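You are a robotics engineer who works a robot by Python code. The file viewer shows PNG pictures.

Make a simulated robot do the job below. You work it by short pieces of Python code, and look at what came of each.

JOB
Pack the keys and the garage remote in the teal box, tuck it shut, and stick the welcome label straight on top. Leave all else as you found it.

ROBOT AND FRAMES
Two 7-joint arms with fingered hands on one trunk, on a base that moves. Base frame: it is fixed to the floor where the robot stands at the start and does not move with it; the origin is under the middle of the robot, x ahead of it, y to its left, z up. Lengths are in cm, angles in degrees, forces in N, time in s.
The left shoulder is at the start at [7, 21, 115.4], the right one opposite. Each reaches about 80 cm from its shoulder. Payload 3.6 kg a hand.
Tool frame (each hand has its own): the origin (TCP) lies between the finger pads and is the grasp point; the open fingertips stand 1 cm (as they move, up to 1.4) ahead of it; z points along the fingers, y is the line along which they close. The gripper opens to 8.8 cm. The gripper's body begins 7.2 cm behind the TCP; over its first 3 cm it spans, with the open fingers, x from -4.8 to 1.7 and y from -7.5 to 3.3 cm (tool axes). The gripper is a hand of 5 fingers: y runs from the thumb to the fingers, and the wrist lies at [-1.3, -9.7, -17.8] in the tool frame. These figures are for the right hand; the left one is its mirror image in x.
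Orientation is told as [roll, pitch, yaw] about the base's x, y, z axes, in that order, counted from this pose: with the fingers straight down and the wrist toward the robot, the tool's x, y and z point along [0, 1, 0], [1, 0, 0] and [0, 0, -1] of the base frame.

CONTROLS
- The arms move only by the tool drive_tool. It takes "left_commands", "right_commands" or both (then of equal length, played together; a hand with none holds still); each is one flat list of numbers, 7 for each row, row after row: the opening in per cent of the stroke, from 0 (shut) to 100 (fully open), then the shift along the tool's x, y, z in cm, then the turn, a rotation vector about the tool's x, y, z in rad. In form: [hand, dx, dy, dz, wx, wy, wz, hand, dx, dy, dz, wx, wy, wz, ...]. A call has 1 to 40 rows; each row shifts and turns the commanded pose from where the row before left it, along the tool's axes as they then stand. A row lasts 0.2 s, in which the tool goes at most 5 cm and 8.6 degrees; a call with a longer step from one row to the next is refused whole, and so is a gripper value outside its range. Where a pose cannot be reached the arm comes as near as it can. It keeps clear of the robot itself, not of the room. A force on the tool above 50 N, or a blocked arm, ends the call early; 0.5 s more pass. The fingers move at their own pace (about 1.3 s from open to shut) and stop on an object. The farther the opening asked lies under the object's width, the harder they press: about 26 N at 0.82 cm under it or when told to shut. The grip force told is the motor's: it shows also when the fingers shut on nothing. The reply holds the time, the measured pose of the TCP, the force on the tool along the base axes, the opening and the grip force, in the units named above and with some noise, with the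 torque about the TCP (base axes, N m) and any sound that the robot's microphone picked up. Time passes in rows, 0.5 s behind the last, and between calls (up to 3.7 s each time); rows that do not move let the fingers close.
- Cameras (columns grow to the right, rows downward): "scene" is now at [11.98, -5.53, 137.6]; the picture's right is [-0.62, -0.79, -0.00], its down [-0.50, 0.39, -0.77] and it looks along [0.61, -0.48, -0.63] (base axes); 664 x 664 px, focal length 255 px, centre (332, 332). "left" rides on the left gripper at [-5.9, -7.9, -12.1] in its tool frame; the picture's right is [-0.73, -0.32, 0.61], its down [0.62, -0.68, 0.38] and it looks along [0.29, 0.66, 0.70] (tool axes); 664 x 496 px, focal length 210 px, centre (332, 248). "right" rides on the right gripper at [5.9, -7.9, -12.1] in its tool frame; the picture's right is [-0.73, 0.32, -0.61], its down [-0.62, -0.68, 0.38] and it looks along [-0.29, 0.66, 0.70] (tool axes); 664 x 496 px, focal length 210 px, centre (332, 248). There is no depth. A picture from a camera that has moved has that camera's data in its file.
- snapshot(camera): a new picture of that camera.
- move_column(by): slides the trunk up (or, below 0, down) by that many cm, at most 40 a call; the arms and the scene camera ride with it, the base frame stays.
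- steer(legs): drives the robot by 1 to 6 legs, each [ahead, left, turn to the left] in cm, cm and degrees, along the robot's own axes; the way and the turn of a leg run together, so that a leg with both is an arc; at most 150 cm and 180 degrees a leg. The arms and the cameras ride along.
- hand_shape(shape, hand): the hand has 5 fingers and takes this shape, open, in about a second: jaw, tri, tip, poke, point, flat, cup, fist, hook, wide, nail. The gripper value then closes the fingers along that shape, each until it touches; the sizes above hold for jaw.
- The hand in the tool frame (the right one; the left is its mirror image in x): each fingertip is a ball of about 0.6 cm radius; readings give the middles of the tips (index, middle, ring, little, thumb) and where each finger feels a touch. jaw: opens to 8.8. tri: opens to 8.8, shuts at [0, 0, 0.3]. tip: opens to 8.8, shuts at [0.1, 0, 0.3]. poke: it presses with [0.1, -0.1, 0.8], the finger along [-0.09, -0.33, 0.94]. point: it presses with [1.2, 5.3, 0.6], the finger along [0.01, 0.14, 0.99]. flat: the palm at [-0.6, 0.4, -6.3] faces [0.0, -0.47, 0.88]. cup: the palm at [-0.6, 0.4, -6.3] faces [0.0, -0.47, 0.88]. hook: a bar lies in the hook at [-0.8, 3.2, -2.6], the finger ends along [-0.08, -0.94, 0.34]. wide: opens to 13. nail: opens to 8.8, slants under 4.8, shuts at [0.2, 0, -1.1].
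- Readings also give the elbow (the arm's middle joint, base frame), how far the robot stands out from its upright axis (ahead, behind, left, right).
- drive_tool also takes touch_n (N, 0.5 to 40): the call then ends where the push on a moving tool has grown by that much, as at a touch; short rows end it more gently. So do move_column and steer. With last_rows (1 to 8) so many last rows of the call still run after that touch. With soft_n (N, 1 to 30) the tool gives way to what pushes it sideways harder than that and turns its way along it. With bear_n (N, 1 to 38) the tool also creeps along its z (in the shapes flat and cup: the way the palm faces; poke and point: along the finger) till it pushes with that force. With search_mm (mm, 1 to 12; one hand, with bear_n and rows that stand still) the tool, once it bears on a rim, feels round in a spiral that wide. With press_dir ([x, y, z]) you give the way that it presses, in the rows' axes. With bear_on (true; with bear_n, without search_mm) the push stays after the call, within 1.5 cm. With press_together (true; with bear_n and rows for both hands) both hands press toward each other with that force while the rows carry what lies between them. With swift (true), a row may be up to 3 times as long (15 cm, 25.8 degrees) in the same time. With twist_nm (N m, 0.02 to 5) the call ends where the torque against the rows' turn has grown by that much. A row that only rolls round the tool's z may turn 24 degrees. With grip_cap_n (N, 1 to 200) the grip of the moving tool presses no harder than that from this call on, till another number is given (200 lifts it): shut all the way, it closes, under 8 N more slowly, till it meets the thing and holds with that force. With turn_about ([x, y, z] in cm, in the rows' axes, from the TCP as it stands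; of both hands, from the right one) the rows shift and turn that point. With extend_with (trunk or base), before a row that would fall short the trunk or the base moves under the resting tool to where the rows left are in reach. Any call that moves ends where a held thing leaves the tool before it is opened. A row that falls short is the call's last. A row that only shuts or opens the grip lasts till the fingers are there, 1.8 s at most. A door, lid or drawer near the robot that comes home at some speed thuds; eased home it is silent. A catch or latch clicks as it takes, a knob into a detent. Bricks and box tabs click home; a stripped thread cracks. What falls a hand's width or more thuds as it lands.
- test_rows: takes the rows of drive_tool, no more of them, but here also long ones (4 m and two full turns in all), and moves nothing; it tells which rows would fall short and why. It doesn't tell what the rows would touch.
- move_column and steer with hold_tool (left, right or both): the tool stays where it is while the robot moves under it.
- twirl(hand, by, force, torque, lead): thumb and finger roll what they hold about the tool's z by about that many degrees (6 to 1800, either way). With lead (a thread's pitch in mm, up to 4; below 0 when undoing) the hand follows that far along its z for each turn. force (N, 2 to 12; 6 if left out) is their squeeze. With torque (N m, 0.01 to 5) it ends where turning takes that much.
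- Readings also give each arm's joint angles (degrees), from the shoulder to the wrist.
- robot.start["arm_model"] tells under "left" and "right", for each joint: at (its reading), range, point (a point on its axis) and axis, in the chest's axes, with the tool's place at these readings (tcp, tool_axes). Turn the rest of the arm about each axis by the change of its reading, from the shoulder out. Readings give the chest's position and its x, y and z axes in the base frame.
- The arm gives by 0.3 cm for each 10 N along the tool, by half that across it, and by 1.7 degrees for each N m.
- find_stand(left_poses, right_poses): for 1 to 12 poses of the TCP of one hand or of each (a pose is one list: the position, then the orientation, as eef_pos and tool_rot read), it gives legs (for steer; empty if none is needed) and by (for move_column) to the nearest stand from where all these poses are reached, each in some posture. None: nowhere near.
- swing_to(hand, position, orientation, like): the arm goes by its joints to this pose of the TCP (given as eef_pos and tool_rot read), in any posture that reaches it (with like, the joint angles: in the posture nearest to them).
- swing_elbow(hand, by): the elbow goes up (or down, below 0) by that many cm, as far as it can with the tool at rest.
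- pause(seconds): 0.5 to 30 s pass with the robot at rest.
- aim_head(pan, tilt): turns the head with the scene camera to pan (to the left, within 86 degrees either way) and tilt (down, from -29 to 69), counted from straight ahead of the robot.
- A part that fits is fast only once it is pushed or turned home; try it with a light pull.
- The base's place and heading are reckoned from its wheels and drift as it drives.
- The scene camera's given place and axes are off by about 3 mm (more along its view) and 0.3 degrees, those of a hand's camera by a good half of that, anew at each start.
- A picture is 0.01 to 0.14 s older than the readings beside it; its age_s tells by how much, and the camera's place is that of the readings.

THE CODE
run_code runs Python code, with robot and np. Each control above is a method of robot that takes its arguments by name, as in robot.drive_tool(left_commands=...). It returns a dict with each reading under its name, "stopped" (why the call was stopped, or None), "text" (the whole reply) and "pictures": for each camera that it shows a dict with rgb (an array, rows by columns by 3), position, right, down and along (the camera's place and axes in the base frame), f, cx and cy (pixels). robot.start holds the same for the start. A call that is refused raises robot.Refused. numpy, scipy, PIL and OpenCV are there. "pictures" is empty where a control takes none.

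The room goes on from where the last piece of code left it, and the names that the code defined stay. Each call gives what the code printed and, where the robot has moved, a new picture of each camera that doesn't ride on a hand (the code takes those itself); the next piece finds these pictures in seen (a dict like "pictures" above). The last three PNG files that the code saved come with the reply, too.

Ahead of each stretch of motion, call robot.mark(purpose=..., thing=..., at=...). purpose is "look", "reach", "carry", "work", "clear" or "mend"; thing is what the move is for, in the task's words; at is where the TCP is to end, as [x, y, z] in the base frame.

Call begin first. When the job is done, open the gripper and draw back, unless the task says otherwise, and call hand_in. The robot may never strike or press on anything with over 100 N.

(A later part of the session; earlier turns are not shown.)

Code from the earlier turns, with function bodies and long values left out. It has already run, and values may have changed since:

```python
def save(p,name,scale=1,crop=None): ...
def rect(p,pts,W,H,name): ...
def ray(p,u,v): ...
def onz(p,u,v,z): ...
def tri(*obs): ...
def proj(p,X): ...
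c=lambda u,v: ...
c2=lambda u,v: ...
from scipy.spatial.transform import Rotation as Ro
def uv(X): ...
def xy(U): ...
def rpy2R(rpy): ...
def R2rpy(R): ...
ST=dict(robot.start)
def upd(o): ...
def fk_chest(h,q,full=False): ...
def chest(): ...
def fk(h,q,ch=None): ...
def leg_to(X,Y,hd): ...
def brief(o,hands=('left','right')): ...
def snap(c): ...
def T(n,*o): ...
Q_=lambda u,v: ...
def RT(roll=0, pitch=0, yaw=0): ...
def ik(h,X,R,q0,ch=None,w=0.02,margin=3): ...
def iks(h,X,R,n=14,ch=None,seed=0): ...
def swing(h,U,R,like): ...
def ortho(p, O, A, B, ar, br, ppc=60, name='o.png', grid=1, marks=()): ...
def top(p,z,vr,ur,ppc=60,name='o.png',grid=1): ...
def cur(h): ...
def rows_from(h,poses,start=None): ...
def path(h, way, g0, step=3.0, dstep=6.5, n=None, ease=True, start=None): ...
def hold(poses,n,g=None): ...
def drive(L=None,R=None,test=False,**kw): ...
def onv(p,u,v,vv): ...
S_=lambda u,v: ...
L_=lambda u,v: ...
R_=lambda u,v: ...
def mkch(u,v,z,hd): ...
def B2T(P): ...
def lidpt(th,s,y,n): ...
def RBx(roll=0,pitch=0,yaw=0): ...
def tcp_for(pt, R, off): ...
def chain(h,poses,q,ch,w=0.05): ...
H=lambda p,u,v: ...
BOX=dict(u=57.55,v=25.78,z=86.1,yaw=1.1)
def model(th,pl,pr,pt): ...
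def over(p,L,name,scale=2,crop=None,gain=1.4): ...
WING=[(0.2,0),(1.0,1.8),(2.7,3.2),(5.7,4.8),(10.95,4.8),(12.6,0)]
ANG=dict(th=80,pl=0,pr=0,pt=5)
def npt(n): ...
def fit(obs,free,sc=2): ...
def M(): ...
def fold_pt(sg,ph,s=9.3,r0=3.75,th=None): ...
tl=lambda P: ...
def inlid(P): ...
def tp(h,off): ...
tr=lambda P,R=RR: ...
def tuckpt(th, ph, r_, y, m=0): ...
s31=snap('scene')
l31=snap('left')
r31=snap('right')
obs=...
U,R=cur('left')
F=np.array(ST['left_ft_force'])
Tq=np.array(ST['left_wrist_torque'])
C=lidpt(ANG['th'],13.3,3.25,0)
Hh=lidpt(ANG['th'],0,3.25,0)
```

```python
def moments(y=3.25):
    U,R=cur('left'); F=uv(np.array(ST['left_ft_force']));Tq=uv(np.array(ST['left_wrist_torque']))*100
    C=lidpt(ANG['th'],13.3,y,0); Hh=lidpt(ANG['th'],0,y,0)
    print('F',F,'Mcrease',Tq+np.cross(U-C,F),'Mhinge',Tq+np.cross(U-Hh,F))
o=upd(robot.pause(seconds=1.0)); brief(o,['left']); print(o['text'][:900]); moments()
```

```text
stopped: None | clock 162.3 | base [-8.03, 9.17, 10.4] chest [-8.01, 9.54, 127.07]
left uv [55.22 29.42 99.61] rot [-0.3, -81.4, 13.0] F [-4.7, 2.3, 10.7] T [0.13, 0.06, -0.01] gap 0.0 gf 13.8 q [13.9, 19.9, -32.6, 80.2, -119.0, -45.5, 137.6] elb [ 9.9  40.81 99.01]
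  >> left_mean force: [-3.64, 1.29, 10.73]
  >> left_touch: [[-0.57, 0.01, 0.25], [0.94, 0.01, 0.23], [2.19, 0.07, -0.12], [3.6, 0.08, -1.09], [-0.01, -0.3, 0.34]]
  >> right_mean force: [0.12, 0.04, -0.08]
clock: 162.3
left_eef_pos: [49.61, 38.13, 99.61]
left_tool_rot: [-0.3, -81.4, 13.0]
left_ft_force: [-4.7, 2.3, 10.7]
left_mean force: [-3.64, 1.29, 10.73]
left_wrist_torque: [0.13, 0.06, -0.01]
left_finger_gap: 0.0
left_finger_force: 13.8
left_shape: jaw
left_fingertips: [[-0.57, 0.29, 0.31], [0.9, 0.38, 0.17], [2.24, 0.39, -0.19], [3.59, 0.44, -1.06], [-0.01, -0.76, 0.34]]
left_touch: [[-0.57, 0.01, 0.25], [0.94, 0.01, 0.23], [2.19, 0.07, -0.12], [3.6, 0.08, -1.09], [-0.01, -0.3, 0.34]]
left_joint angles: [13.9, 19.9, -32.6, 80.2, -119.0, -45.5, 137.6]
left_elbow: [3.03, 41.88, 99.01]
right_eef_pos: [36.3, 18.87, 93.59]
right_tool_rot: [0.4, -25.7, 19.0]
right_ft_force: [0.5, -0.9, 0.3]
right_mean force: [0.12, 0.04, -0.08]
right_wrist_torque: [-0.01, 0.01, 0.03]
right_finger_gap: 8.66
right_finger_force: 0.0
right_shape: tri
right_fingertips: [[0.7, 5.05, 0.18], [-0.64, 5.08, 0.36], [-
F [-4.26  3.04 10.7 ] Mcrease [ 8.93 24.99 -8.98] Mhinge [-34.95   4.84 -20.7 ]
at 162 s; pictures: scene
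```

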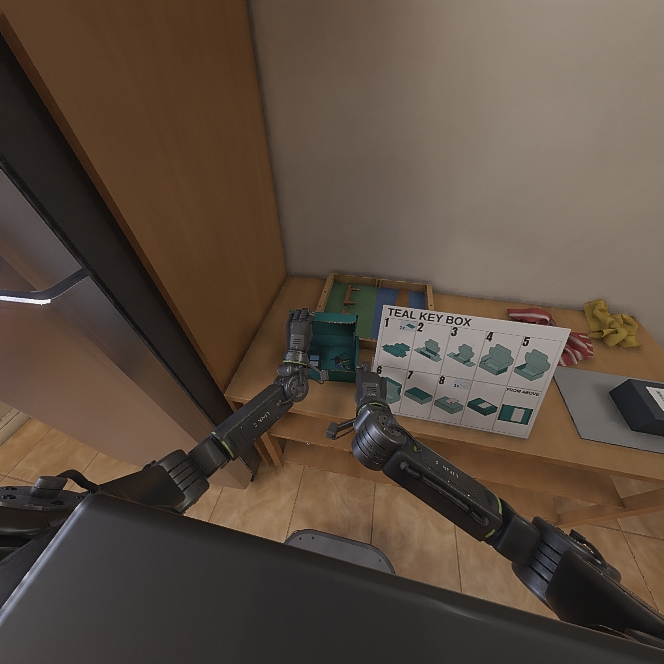

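```python
U0,R0=cur('left')
def aboutY(d):  # rotation (base frame) about the hinge direction; + = pitch more positive
    ax=xy(B2T([0,1,0]))-xy(B2T([0,0,0])); return Ro.from_rotvec(np.radians(d)*ax/np.linalg.norm(ax)).as_matrix()
th0=ANG['th']; dir0=th0-ANG['pt']
def tcp_tuck(th,dr,r_=2.34,y=3.25): return tuckpt(th,th-dr,r_,y,0.05)
off=U0-tcp_tuck(th0,dir0); print(off)
N=16; w=np.ones(N); w[0]=w[-1]=0.4; w[1]=w[-2]=0.8; tt=np.cumsum(w)/w.sum()
L=[(tcp_tuck(th0+(119-th0)*t,dir0+1.5*t)+off,aboutY(1.5*t)@R0,0) for t in tt]
print(L[-1][0])
t_=drive(L=hold(L,3),test=True); print(t_['text'])
q=ST['left_joint angles']
for P in L[::5]:
    q,e1,e2=ik('left',xy(P[0]),P[1],q); print(q.round(0),round(e1,2),round(e2,1),'wrist',P[0]+uv(P[1]@np.array([1.3,-9.7,-17.8])))
```

```text
[ 0.    0.02 -0.02]
[64.88 30.71 98.41]
every row is in reach
left fingertips at the last pose, as now bent (base frame): [[50.2, 38.3, 89.0], [50.3, 39.8, 89.2], [50.3, 41.1, 89.5], [50.5, 42.5, 90.5], [49.2, 38.9, 89.2]]
[  15.   19.  -33.   79. -119.  -45.  138.] 0.0 0.0 wrist [36.39 29.68 92.76]
[  21.   18.  -34.   72. -119.  -45.  141.] 0.0 0.0 wrist [39.63 30.12 93.29]
[  28.   16.  -36.   60. -121.  -46.  147.] 0.0 0.0 wrist [42.98 30.56 92.94]
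[  35.   13.  -39.   46. -124.  -49.  155.] 0.0 0.0 wrist [45.61 30.91 91.98]
at 162 s; pictures: scene
```

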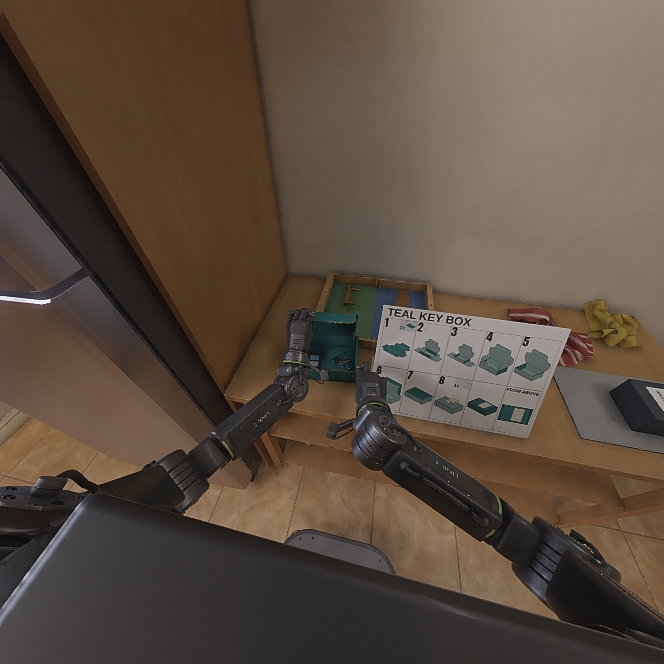

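```python
print(np.array(rows_from('left',L)).reshape(-1,7).round(3))
print(robot.test_rows(left_commands=[0,0,0,0,0,0,0])['text'])
print(robot.test_rows(left_commands=[0,0,0,3,0,0,0])['text'])
print(robot.test_rows(left_commands=[0,0,3,0,0,0,0])['text'])
print(robot.test_rows(right_commands=[100,0,0,0,0,0,0])['text'])
print(robot.test_rows(right_commands=[100,0,0,3,0,0,0])['text'])
```

```text
[[ 0.   -0.   -0.24  0.15  1.42 -0.16  0.18]
 [ 0.    0.04  0.2   0.52  0.   -0.   -0.  ]
 [ 0.    0.05  0.22  0.66  0.   -0.   -0.  ]
 [ 0.    0.05  0.18  0.67  0.   -0.   -0.  ]
 [ 0.    0.05  0.15  0.68  0.   -0.   -0.  ]
 [ 0.    0.05  0.12  0.69  0.   -0.   -0.  ]
 [ 0.    0.05  0.08  0.69  0.   -0.   -0.  ]
 [ 0.    0.05  0.04  0.69  0.   -0.   -0.  ]
 [ 0.    0.05  0.01  0.7   0.   -0.   -0.  ]
 [ 0.    0.05 -0.03  0.69  0.   -0.   -0.  ]
 [ 0.    0.05 -0.06  0.69  0.   -0.   -0.  ]
 [ 0.    0.05 -0.1   0.69  0.   -0.   -0.  ]
 [ 0.    0.05 -0.13  0.68  0.   -0.   -0.  ]
 [ 0.    0.05 -0.17  0.68  0.   -0.   -0.  ]
 [ 0.    0.04 -0.16  0.53  0.   -0.   -0.  ]
 [ 0.    0.02 -0.09  0.26  0.   -0.   -0.  ]]
every row is in reach
left fingertips at the last pose, as now bent (base frame): [[50.3, 37.6, 99.4], [49.8, 39.1, 99.6], [49.2, 40.3, 99.6], [47.9, 41.4, 99.9], [49.9, 38.2, 98.5]]
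every row is in reach
left fingertips at the last pose, as now bent (base frame): [[53.2, 38.3, 99.0], [52.7, 39.7, 99.1], [52.1, 40.9, 99.2], [50.8, 42.1, 99.4], [52.8, 38.8, 98.0]]
every row is in reach
left fingertips at the last pose, as now bent (base frame): [[50.7, 37.7, 102.4], [50.2, 39.2, 102.5], [49.7, 40.4, 102.6], [48.4, 41.5, 102.8], [50.4, 38.3, 101.4]]
every row is in reach
right fingertips at the last pose, as now bent (base frame): [[40.4, 20.9, 95.7], [40.9, 19.6, 95.6], [34.6, 15.9, 97.5], [34.6, 14.9, 98.0], [32.1, 17.3, 91.4]]
every row is in reach
right fingertips at the last pose, as now bent (base frame): [[41.7, 21.3, 93.0], [42.2, 20.0, 92.9], [35.9, 16.3, 94.8], [35.8, 15.4, 95.3], [33.3, 17.7, 88.7]]
at 162 s; pictures: scene
```

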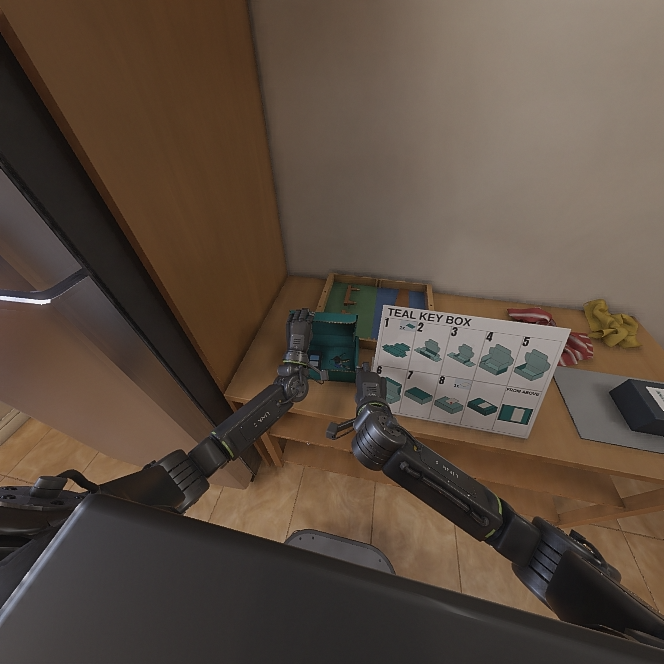

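```python
import types
G=globals(); used=set()
def names(co):
    s=set(co.co_names)
    for c in co.co_consts:
        if isinstance(c,types.CodeType): s|=names(c)
    return s
for k,f in list(G.items()):
    if isinstance(f,types.FunctionType) and f.__globals__ is G:
        used|={n for n in names(f.__code__) if n in G and not isinstance(G[n],(types.FunctionType,types.ModuleType,type))}
print(sorted(used))
R0=np.array([[0,1,0],[1,0,0],[0,0,-1]],float).T
Ua,Ra=cur('left'); print(Ra.round(2))
L=[(tcp_tuck(th0+(119-th0)*t,dir0+1.5*t)+off,aboutY(1.5*t)@Ra,0) for t in tt]
print(np.array(rows_from('left',L)).reshape(-1,7).round(3)[:3])
print(drive(L=hold(L,3),test=True)['text'], xy(L[-1][0]))
```

```text
['AM', 'ANG', 'BOX', 'IDX', 'R0', 'RL', 'ST', 'TH', 'WING', 'l7', 'p2', 'p7', 'r7', 'robot']
[[-0.22  0.15  0.96]
 [ 0.98  0.03  0.22]
 [-0.    0.99 -0.15]]
[[ 0.    0.02  0.11  0.26  0.   -0.   -0.  ]
 [ 0.    0.04  0.2   0.52  0.   -0.   -0.  ]
 [ 0.    0.05  0.22  0.66  0.   -0.   -0.  ]]
every row is in reach
left fingertips at the last pose, as now bent (base frame): [[59.6, 40.4, 98.2], [59.1, 41.9, 98.3], [58.5, 43.1, 98.4], [57.3, 44.2, 98.7], [59.2, 41.0, 97.2]] [58.92 41.   98.41]
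at 162 s; pictures: scene
```

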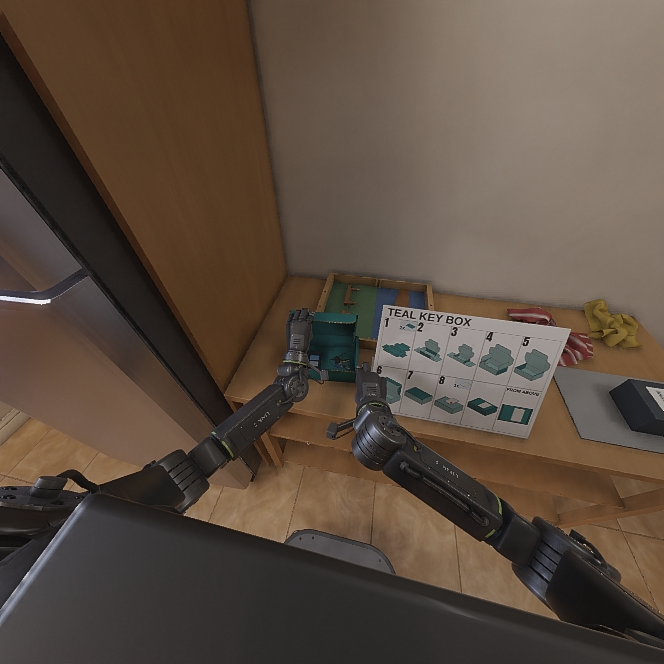

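```python
robot.mark(purpose='work',thing='teal box: fold the tuck flap',at=xy(L[-1][0]).tolist())
o=drive(L=hold(L,3),bear_n=8,press_dir=[0,-1,0],grip_cap_n=20); brief(o,['left'])
l32=snap('left'); r32=snap('right'); s32=snap('scene')
ANG['th']=119; ANG['pt']=103
over(l32,M(),'a.png'); over(r32,M(),'b.png'); over(s32,M(),'c.png',scale=6,crop=(270,270,400,400))
```

```text
stopped: None | clock 166.2 | base [-8.04, 9.17, 10.4] chest [-8.1, 9.49, 127.08]
left uv [64.76 30.27 98.57] rot [1.4, -80.2, 10.6] F [2.1, -2.5, 7.8] T [0.14, 0.04, -0.11] gap 0.0 gf 20.4 q [35.1, 13.7, -40.6, 46.9, -122.6, -49.6, 154.0] elb [ 19.52  37.43 103.56]
  >> left_mean force: [1.21, -2.45, 7.27]
  >> left_touch: [[-0.53, 0.1, 0.38], [0.81, 0.0, 0.29], [2.24, 0.04, -0.18], [3.52, -0.03, -1.08], [-0.13, -0.29, 0.28]]
  >> right_mean force: [0.09, 0.06, -0.05]
  >> left joints allow a turn about the tool's z of: [270.0, -110.0]
  >> the left wrist leant on something, up to 12 N
at 166 s; pictures: scene, a.png, b.png, c.png
```

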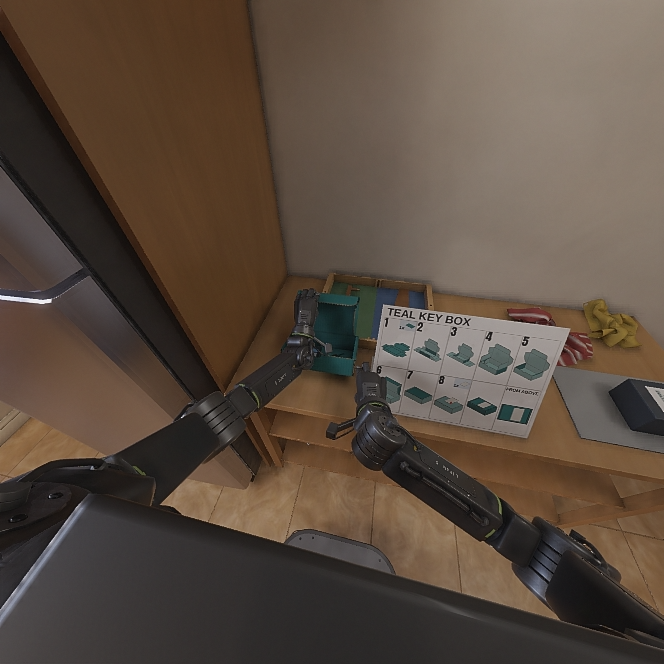

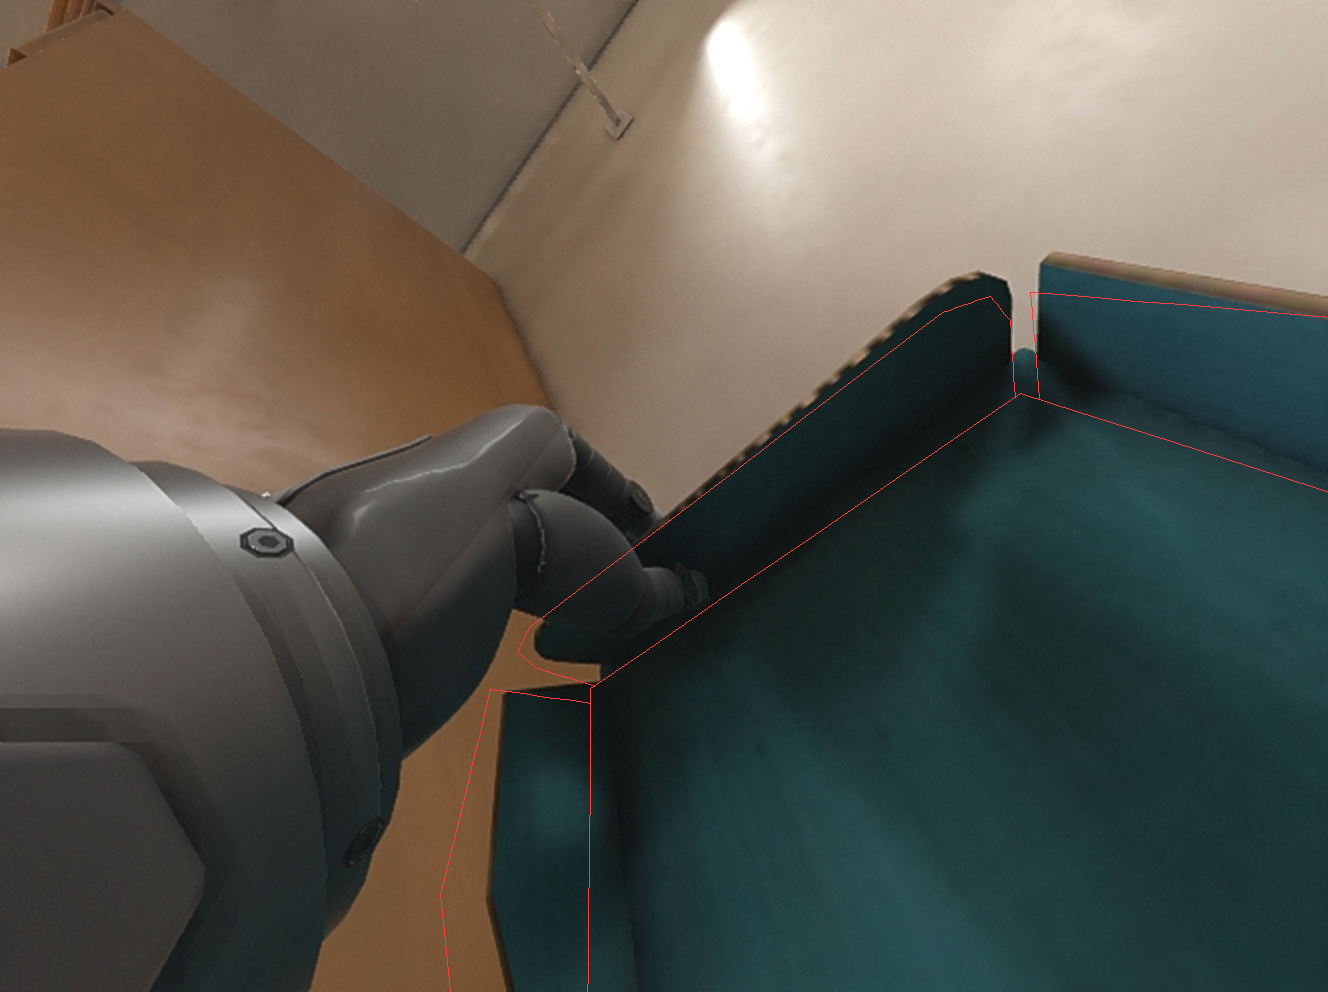

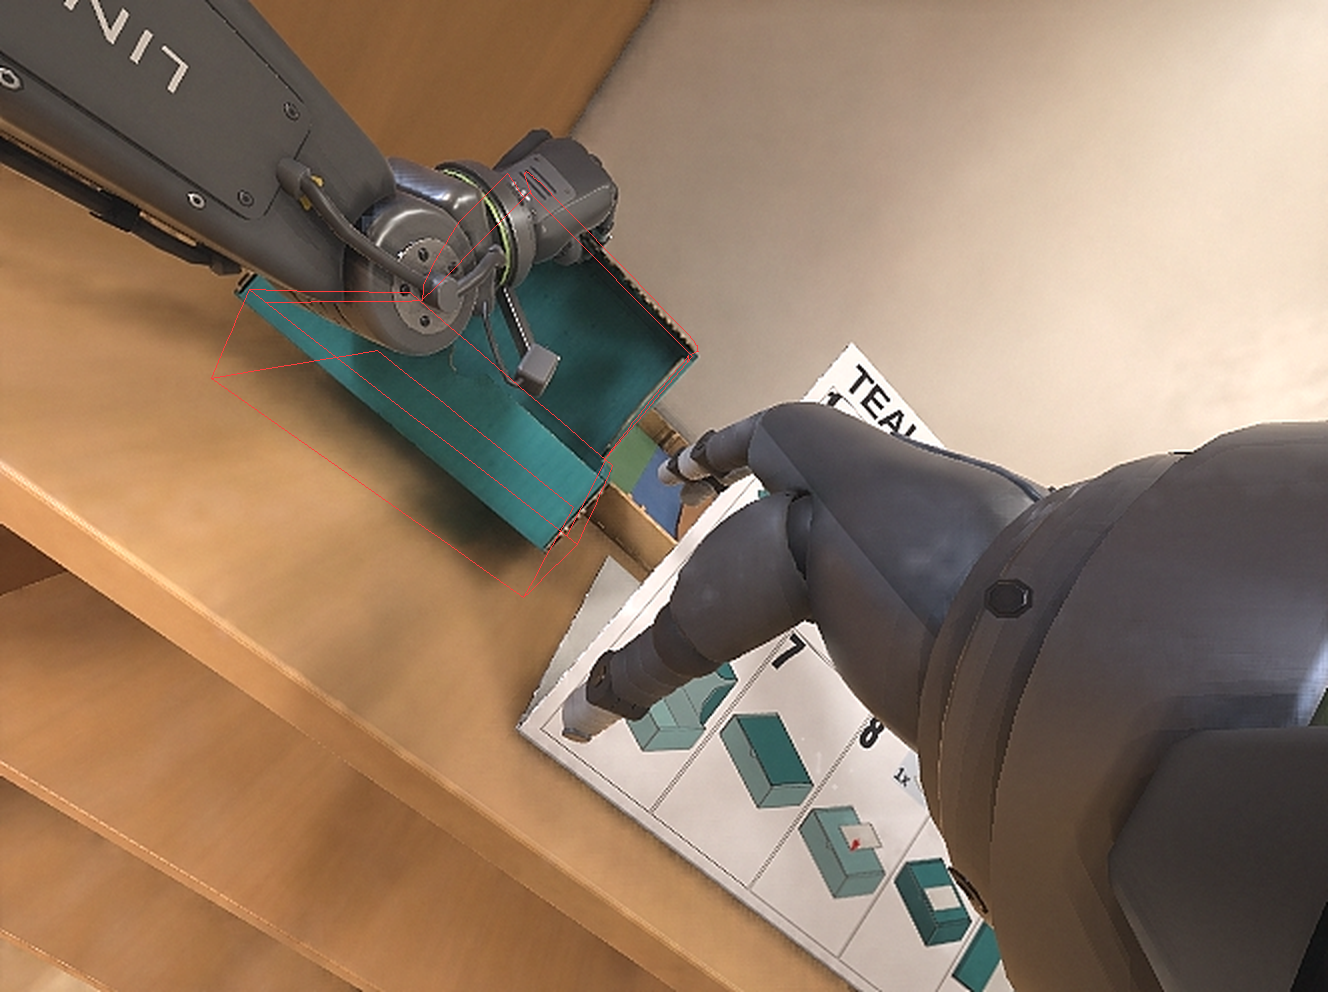

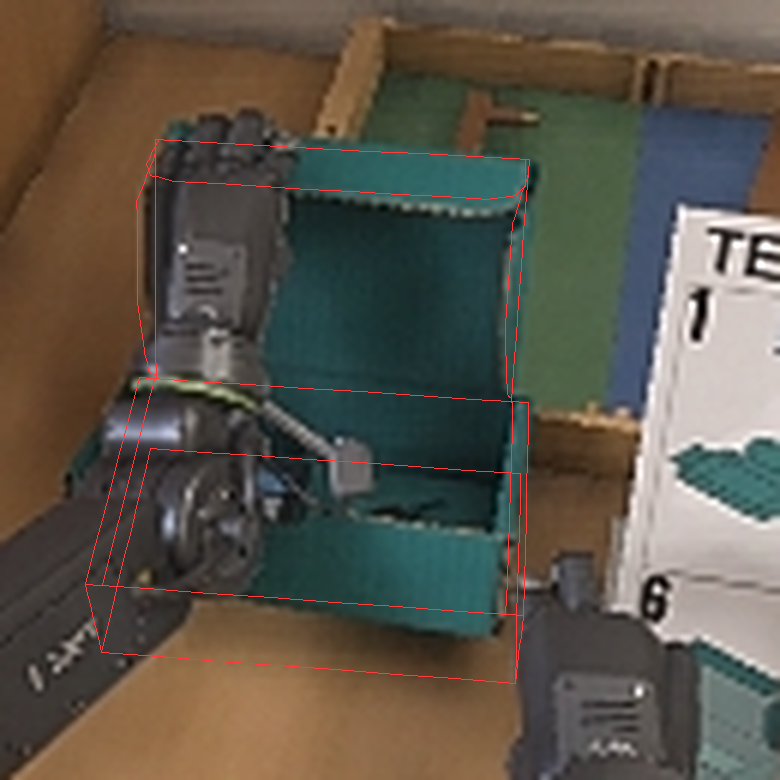

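```python
BOX['tilt']=15.0
def B2T(P):  # box frame (origin: middle of hinge; x away from robot, y left) -> table frame; tilt about the rear bottom edge
    a=np.radians(BOX['yaw']); P=np.array(P,float); b=np.radians(BOX.get('tilt',0))
    x,z=P[0],P[2]+6.05
    P=np.array([x*np.cos(b)+z*np.sin(b),P[1],-x*np.sin(b)+z*np.cos(b)-6.05])
    return np.array([BOX['u']+np.cos(a)*P[0]-np.sin(a)*P[1],BOX['v']+np.sin(a)*P[0]+np.cos(a)*P[1],BOX['z']+P[2]])
ANG['th']=98
obs=[(r32,'FRb',547,551),(r32,'FRt',607,478),(r32,'FLb',234,295),(r32,'tcR',697,355),
(l32,'tcR',1025,348),(l32,'teR',980,273),(l32,'wtR',1047,252),(l32,'wtL',503,692),(l32,'wmL',487,900),(l32,'teL',537,652),
(s32,'FRb',704.4,752.4),(s32,'FRt',708.4,718.4)]
fit(obs,['u','v','yaw','tilt','th','pl','pr','pt'])
over(l32,M(),'a.png'); over(r32,M(),'b.png',scale=4,crop=(100,50,400,320)); save(r32,'c.png',4,crop=(100,50,400,320))
print(inlid(cur('left')[0]), tp('left',[1.3,-9.7,-17.8]))
for n in ['FLt','FRt','BLb','BRb','BLt','BRt']: print(n,npt(n))
```

```text
{'u': 60.61, 'v': 27.1, 'z': 86.1, 'yaw': 2.03, 'tilt': 18.62, 'th': 91.67, 'pl': 92.35, 'pr': 97.66, 'pt': 102.43} res px [3.5 1.6 0.7 1.4 1.5 1.6 3.1 2.  1.9 3.2 1.3 1.3]
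[12.8   3.01  2.24] [45.53 30.76 92.05]
FLt [49.08 37.5  90.19]
FRt [49.85 15.92 90.19]
BLb [60.22 37.9  80.05]
BRb [60.99 16.31 80.05]
BLt [62.15 37.97 85.78]
BRt [62.92 16.38 85.78]
at 166 s; pictures: a.png, b.png, c.png
```

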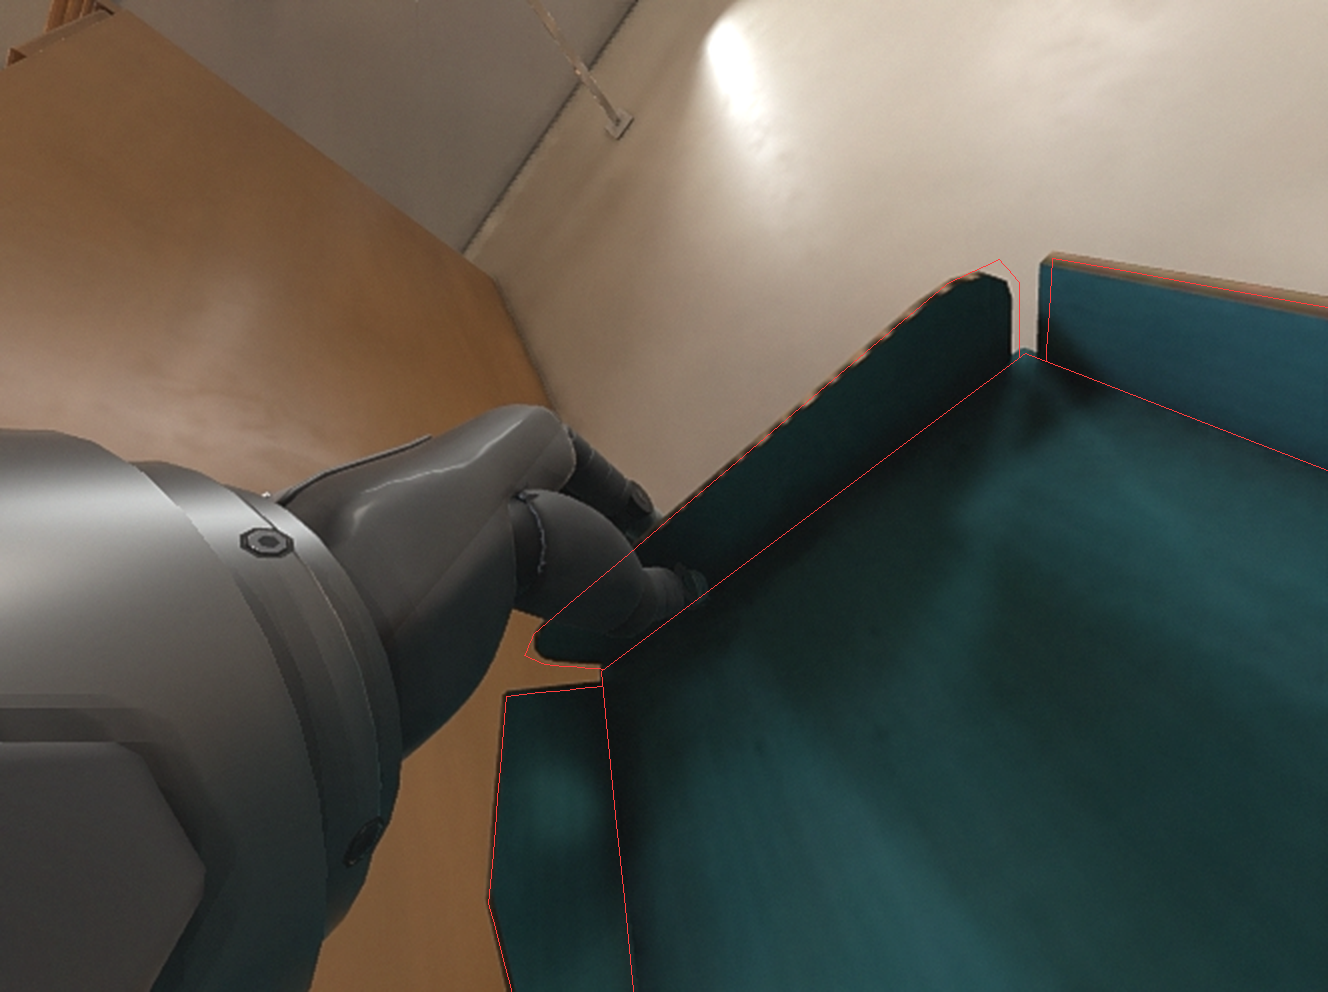

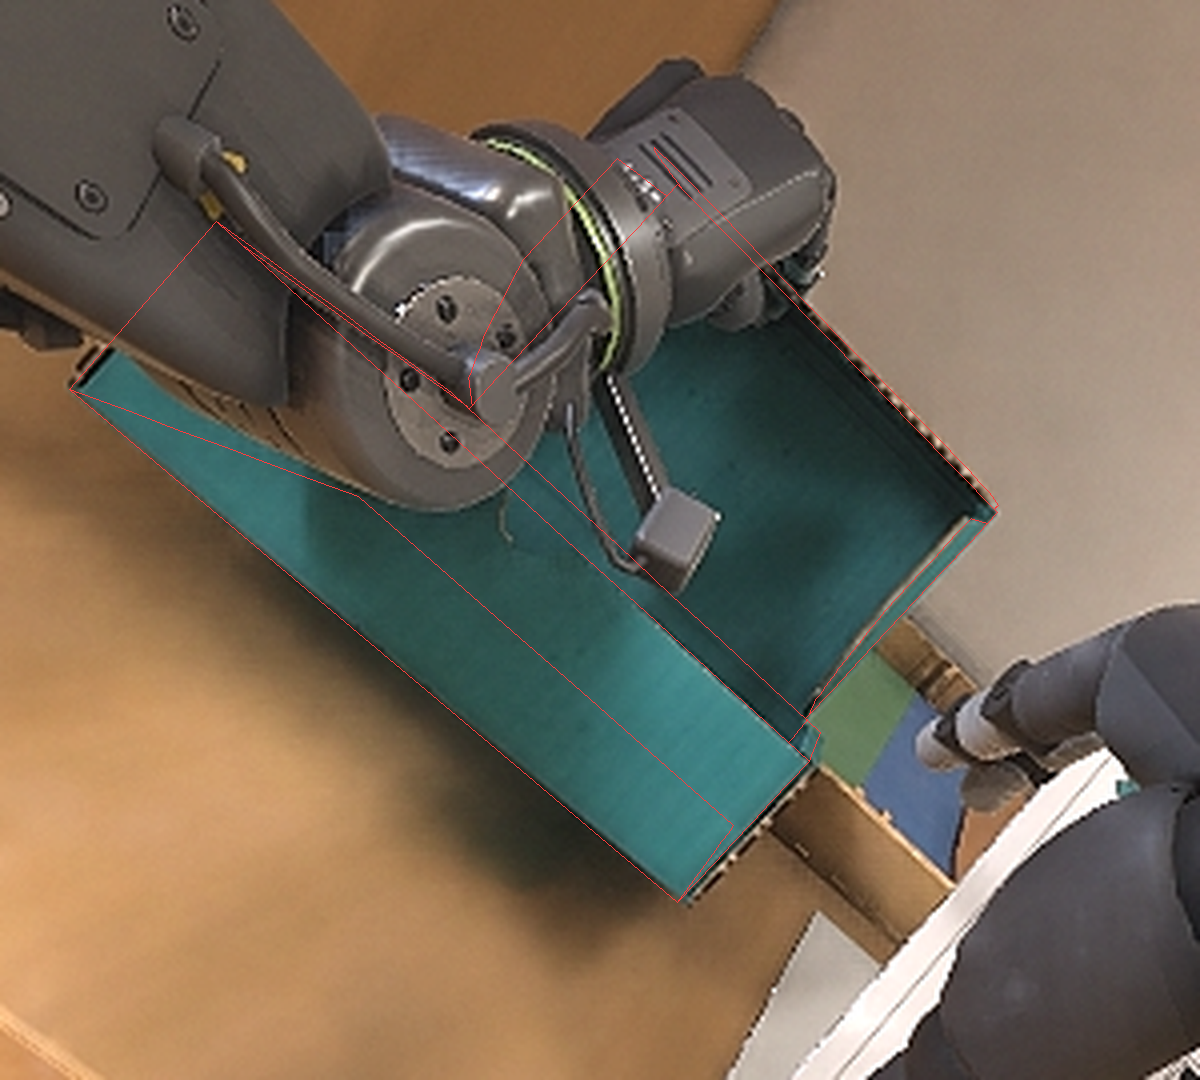

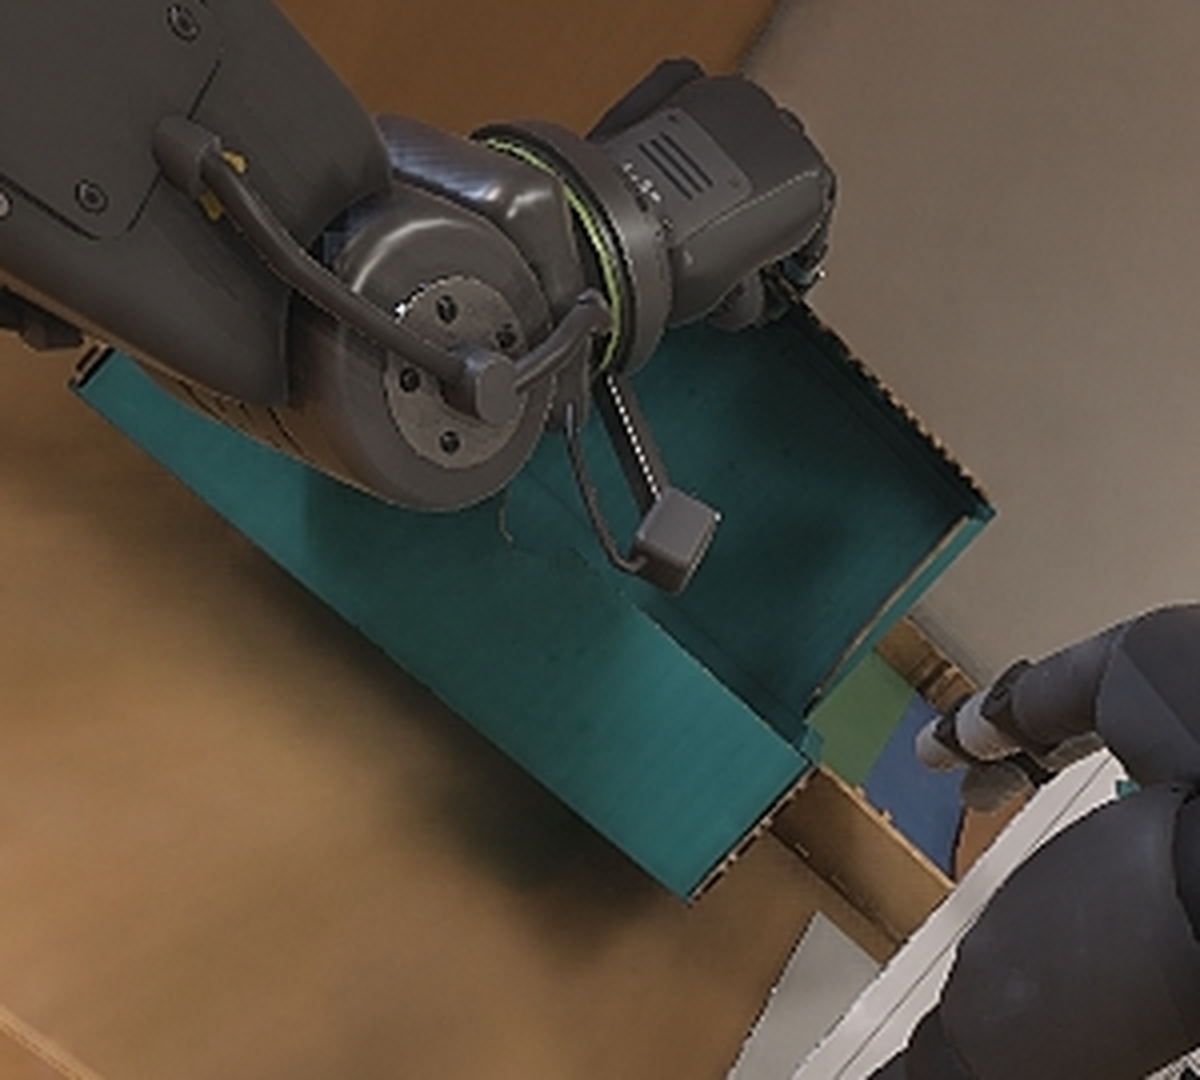

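```python
Ua,Ra=cur('left'); tilt0=BOX['tilt']; thA=ANG['th']; dirA=thA+tilt0-ANG['pt']
def tcp_back(al,dr):
    BOX['tilt']=max(al-thA,0); th=min(al,thA)
    return tuckpt(th,al-dr,2.3,3.0,0)
off=Ua-tcp_back(thA+tilt0,dirA); print(off,dirA)
N=20; w=np.ones(N); w[0]=w[-1]=0.4; w[1]=w[-2]=0.8; tt=np.cumsum(w)/w.sum()
L=[]
for t in tt:
    al=thA+tilt0+(55-thA-tilt0)*t; dp=-5*max(0,(t-0.6)/0.4)
    L.append((tcp_back(al,dirA+dp)+off+np.array([0,-0.15,0.1]),aboutY(dp)@Ra,0))
BOX['tilt']=0
print(np.array([p[0] for p in L]).round(1)[::3],L[-1][0])
t_=drive(L=L,test=True); print(t_['text'])
if 'every row' in t_['text']:
    robot.mark(purpose='work',thing='teal box: set it flat and draw the lid forward',at=xy(L[-1][0]).tolist())
    o=drive(L=hold(L,3),bear_n=2.5,press_dir=[0,-1,0]); brief(o,['left'])
    l33=snap('left'); r33=snap('right'); s33=snap('scene')
    ANG['th']=55; ANG['pt']=52
    over(l33,M(),'a.png'); over(r33,M(),'b.png'); over(s33,M(),'c.png',scale=6,crop=(270,290,400,420))
```

```text
[ 0.    0.01 -0.  ] 7.862374621506689
[[64.4 30.1 98.8]
 [61.6 30.  99.5]
 [58.6 29.9 99.8]
 [56.5 29.8 99.7]
 [54.5 29.8 99.2]
 [52.5 29.7 98.4]
 [50.8 29.6 97.4]] [50.58 29.61 97.21]
every row is in reach
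left fingertips at the last pose, as now bent (base frame): [[45.7, 37.4, 97.0], [45.3, 38.6, 97.2], [44.5, 40.0, 97.2], [43.4, 41.0, 97.2], [45.5, 37.7, 96.2]]
stopped: None | clock 171.0 | base [-8.03, 9.17, 10.4] chest [-7.77, 9.58, 127.02]
left uv [51.2  29.79 98.9 ] rot [2.0, -84.4, 10.6] F [0.5, 0.1, 2.2] T [0.1, 0.03, -0.02] gap 0.0 gf 20.0 q [9.4, 24.3, -36.3, 84.9, -118.9, -52.8, 137.8] elb [ 7.4  43.12 98.91]
  >> left_mean force: [0.8, -0.75, 1.92]
  >> left_touch: [[-0.54, -0.2, 0.43], [0.79, -0.1, 0.18], [2.19, -0.08, -0.23], [3.51, -0.12, -1.08], [-0.14, -0.47, 0.32]]
  >> right_mean force: [-0.11, -0.05, 0.14]
  >> left joints allow a turn about the tool's z of: [200.0, -110.0]
  >> the left wrist leant on something, up to 11 N
at 171 s; pictures: scene, a.png, b.png, c.png
```

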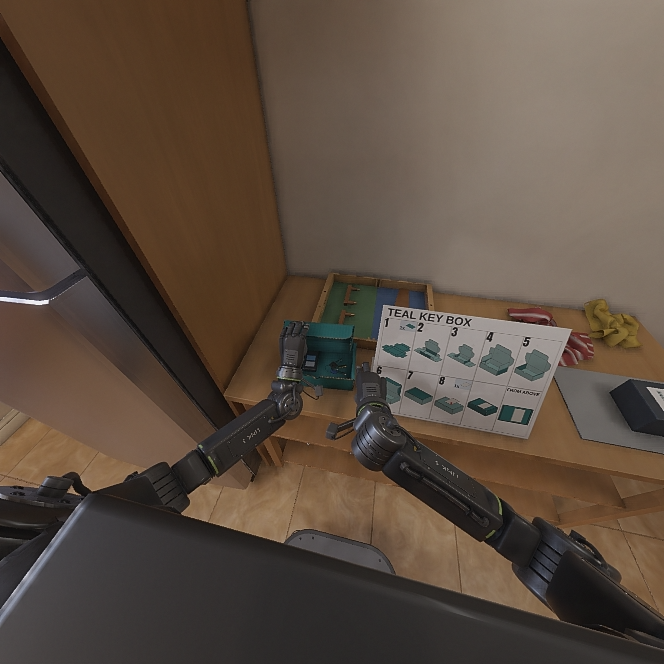

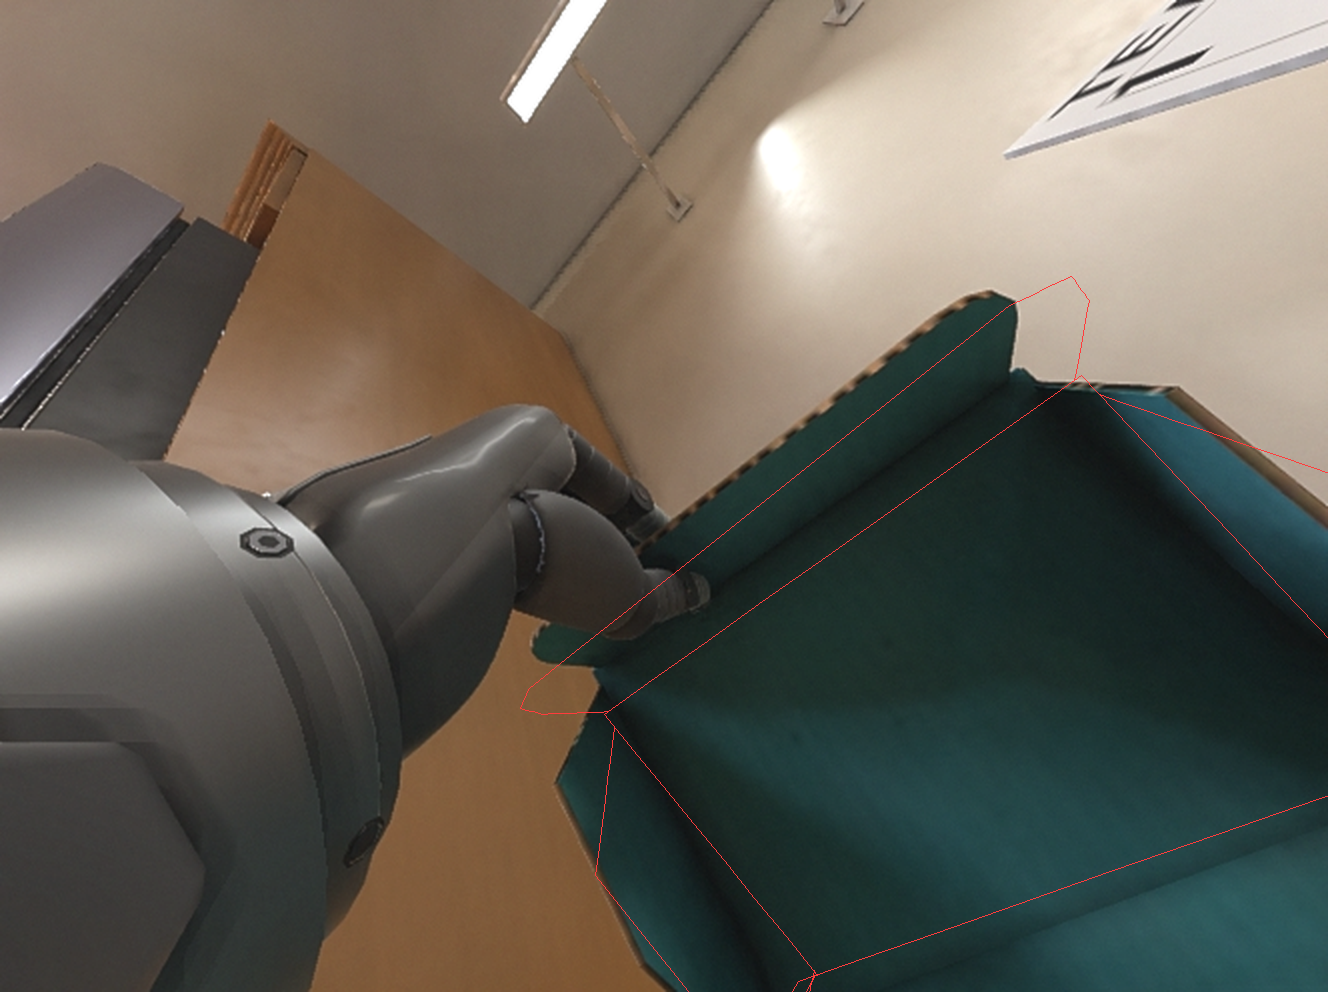

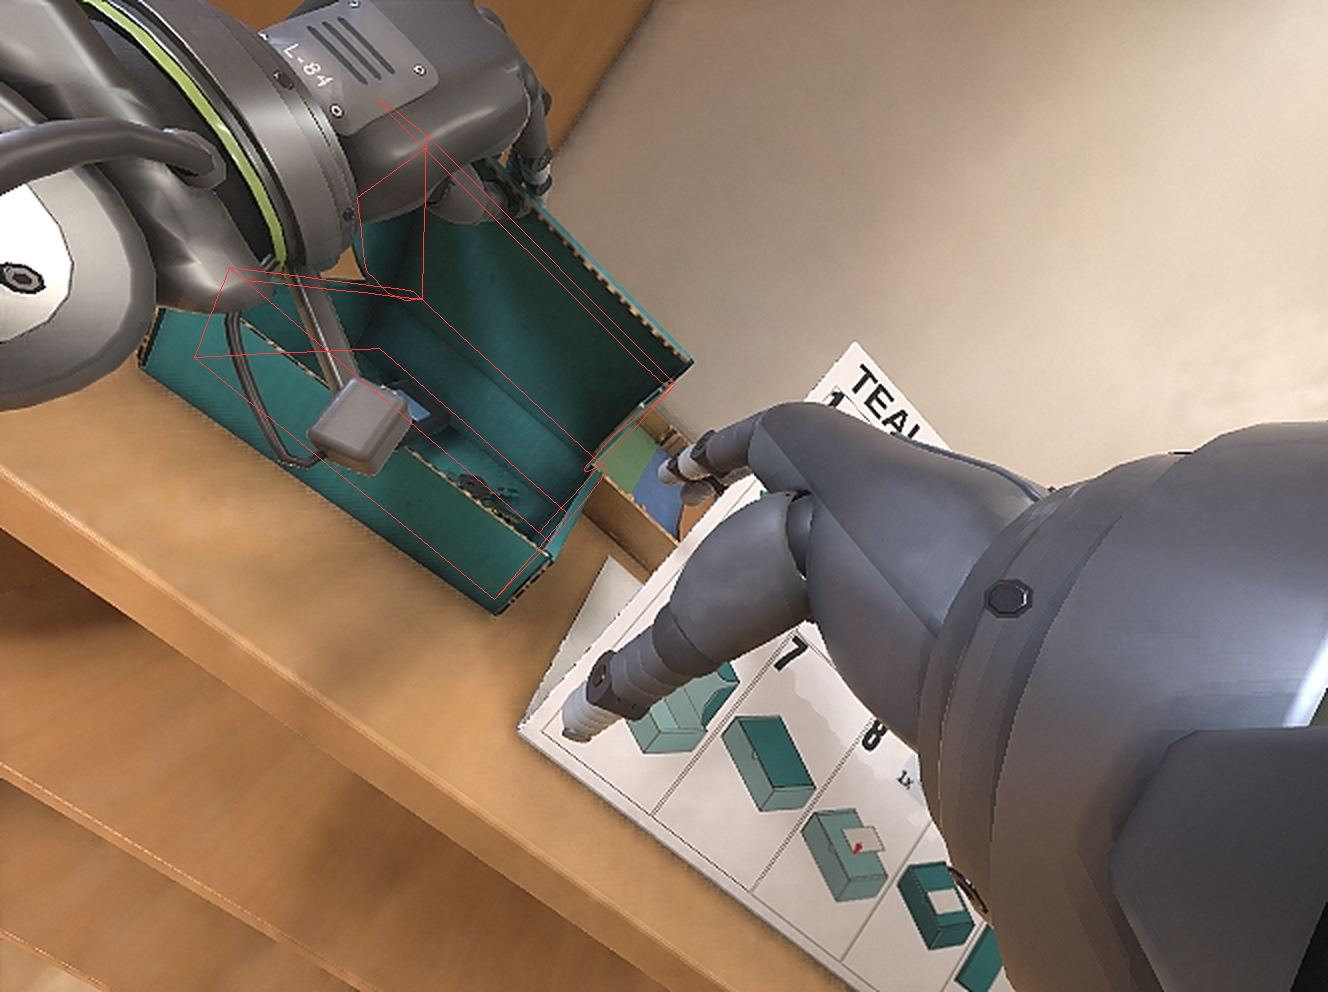

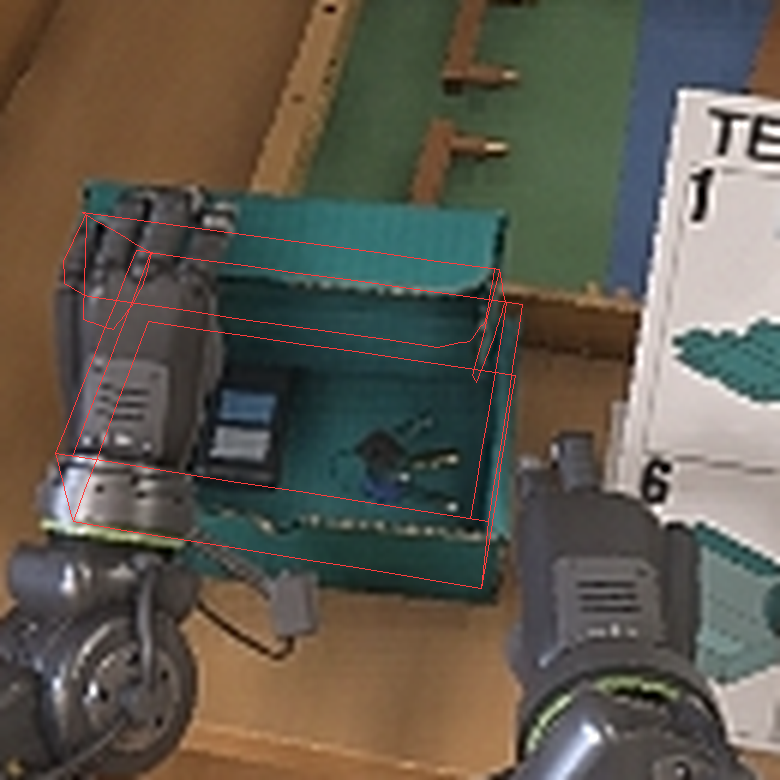

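```python
ANG['th']=72; ANG['pt']=65
obs=[(r33,'FRb',500,615),(r33,'FRt',553,557),(r33,'FLb',137,367),(r33,'BRt',603,473),(r33,'tcR',694,364),
(l33,'tcR',1020,368),(l33,'teR',1000,295),(l33,'wtR',1177,389),(l33,'tcL',593,672),(l33,'teL',532,648),(l33,'wtL',555,781),(l33,'wmL',641,966),
(s33,'tcR',708.4,650.4),(s33,'tcL',568.4,640.6),(s33,'FRb',705,780.6),(s33,'FRt',710,760)]
fit(obs,['u','v','yaw','th','pl','pr','pt'])
over(l33,M(),'a.png'); over(r33,M(),'b.png',scale=4,crop=(50,50,370,320))
print(inlid(cur('left')[0]))
def moments(y=3.0):
    U,R=cur('left'); F=uv(np.array(ST.get('left_mean force',ST['left_ft_force'])));Tq=uv(np.array(ST['left_wrist_torque']))*100
    C=lidpt(ANG['th'],13.3,y,0); Hh=lidpt(ANG['th'],0,y,0)
    print('F',F,'Mcrease',Tq+np.cross(U-C,F),'Mhinge',Tq+np.cross(U-Hh,F))
moments()
print(WING)
```

```text
{'u': 58.28, 'v': 27.35, 'z': 86.1, 'yaw': 6.8, 'tilt': 0, 'th': 71.14, 'pl': 91.26, 'pr': 96.77, 'pt': 68.21} res px [2.4 2.7 2.6 0.8 1.8 2.9 0.8 0.7 1.  0.3 0.9 1.2 0.5 1.1 1.9 1.3]
[14.29  3.26  2.25]
F [ 0.67 -0.87  1.92] Mcrease [10.48  6.18  0.17] Mhinge [20.48 22.75  4.23]
[(0.2, 0), (1.0, 1.8), (2.7, 3.2), (5.7, 4.8), (10.95, 4.8), (12.6, 0)]
at 171 s; pictures: a.png, b.png
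```

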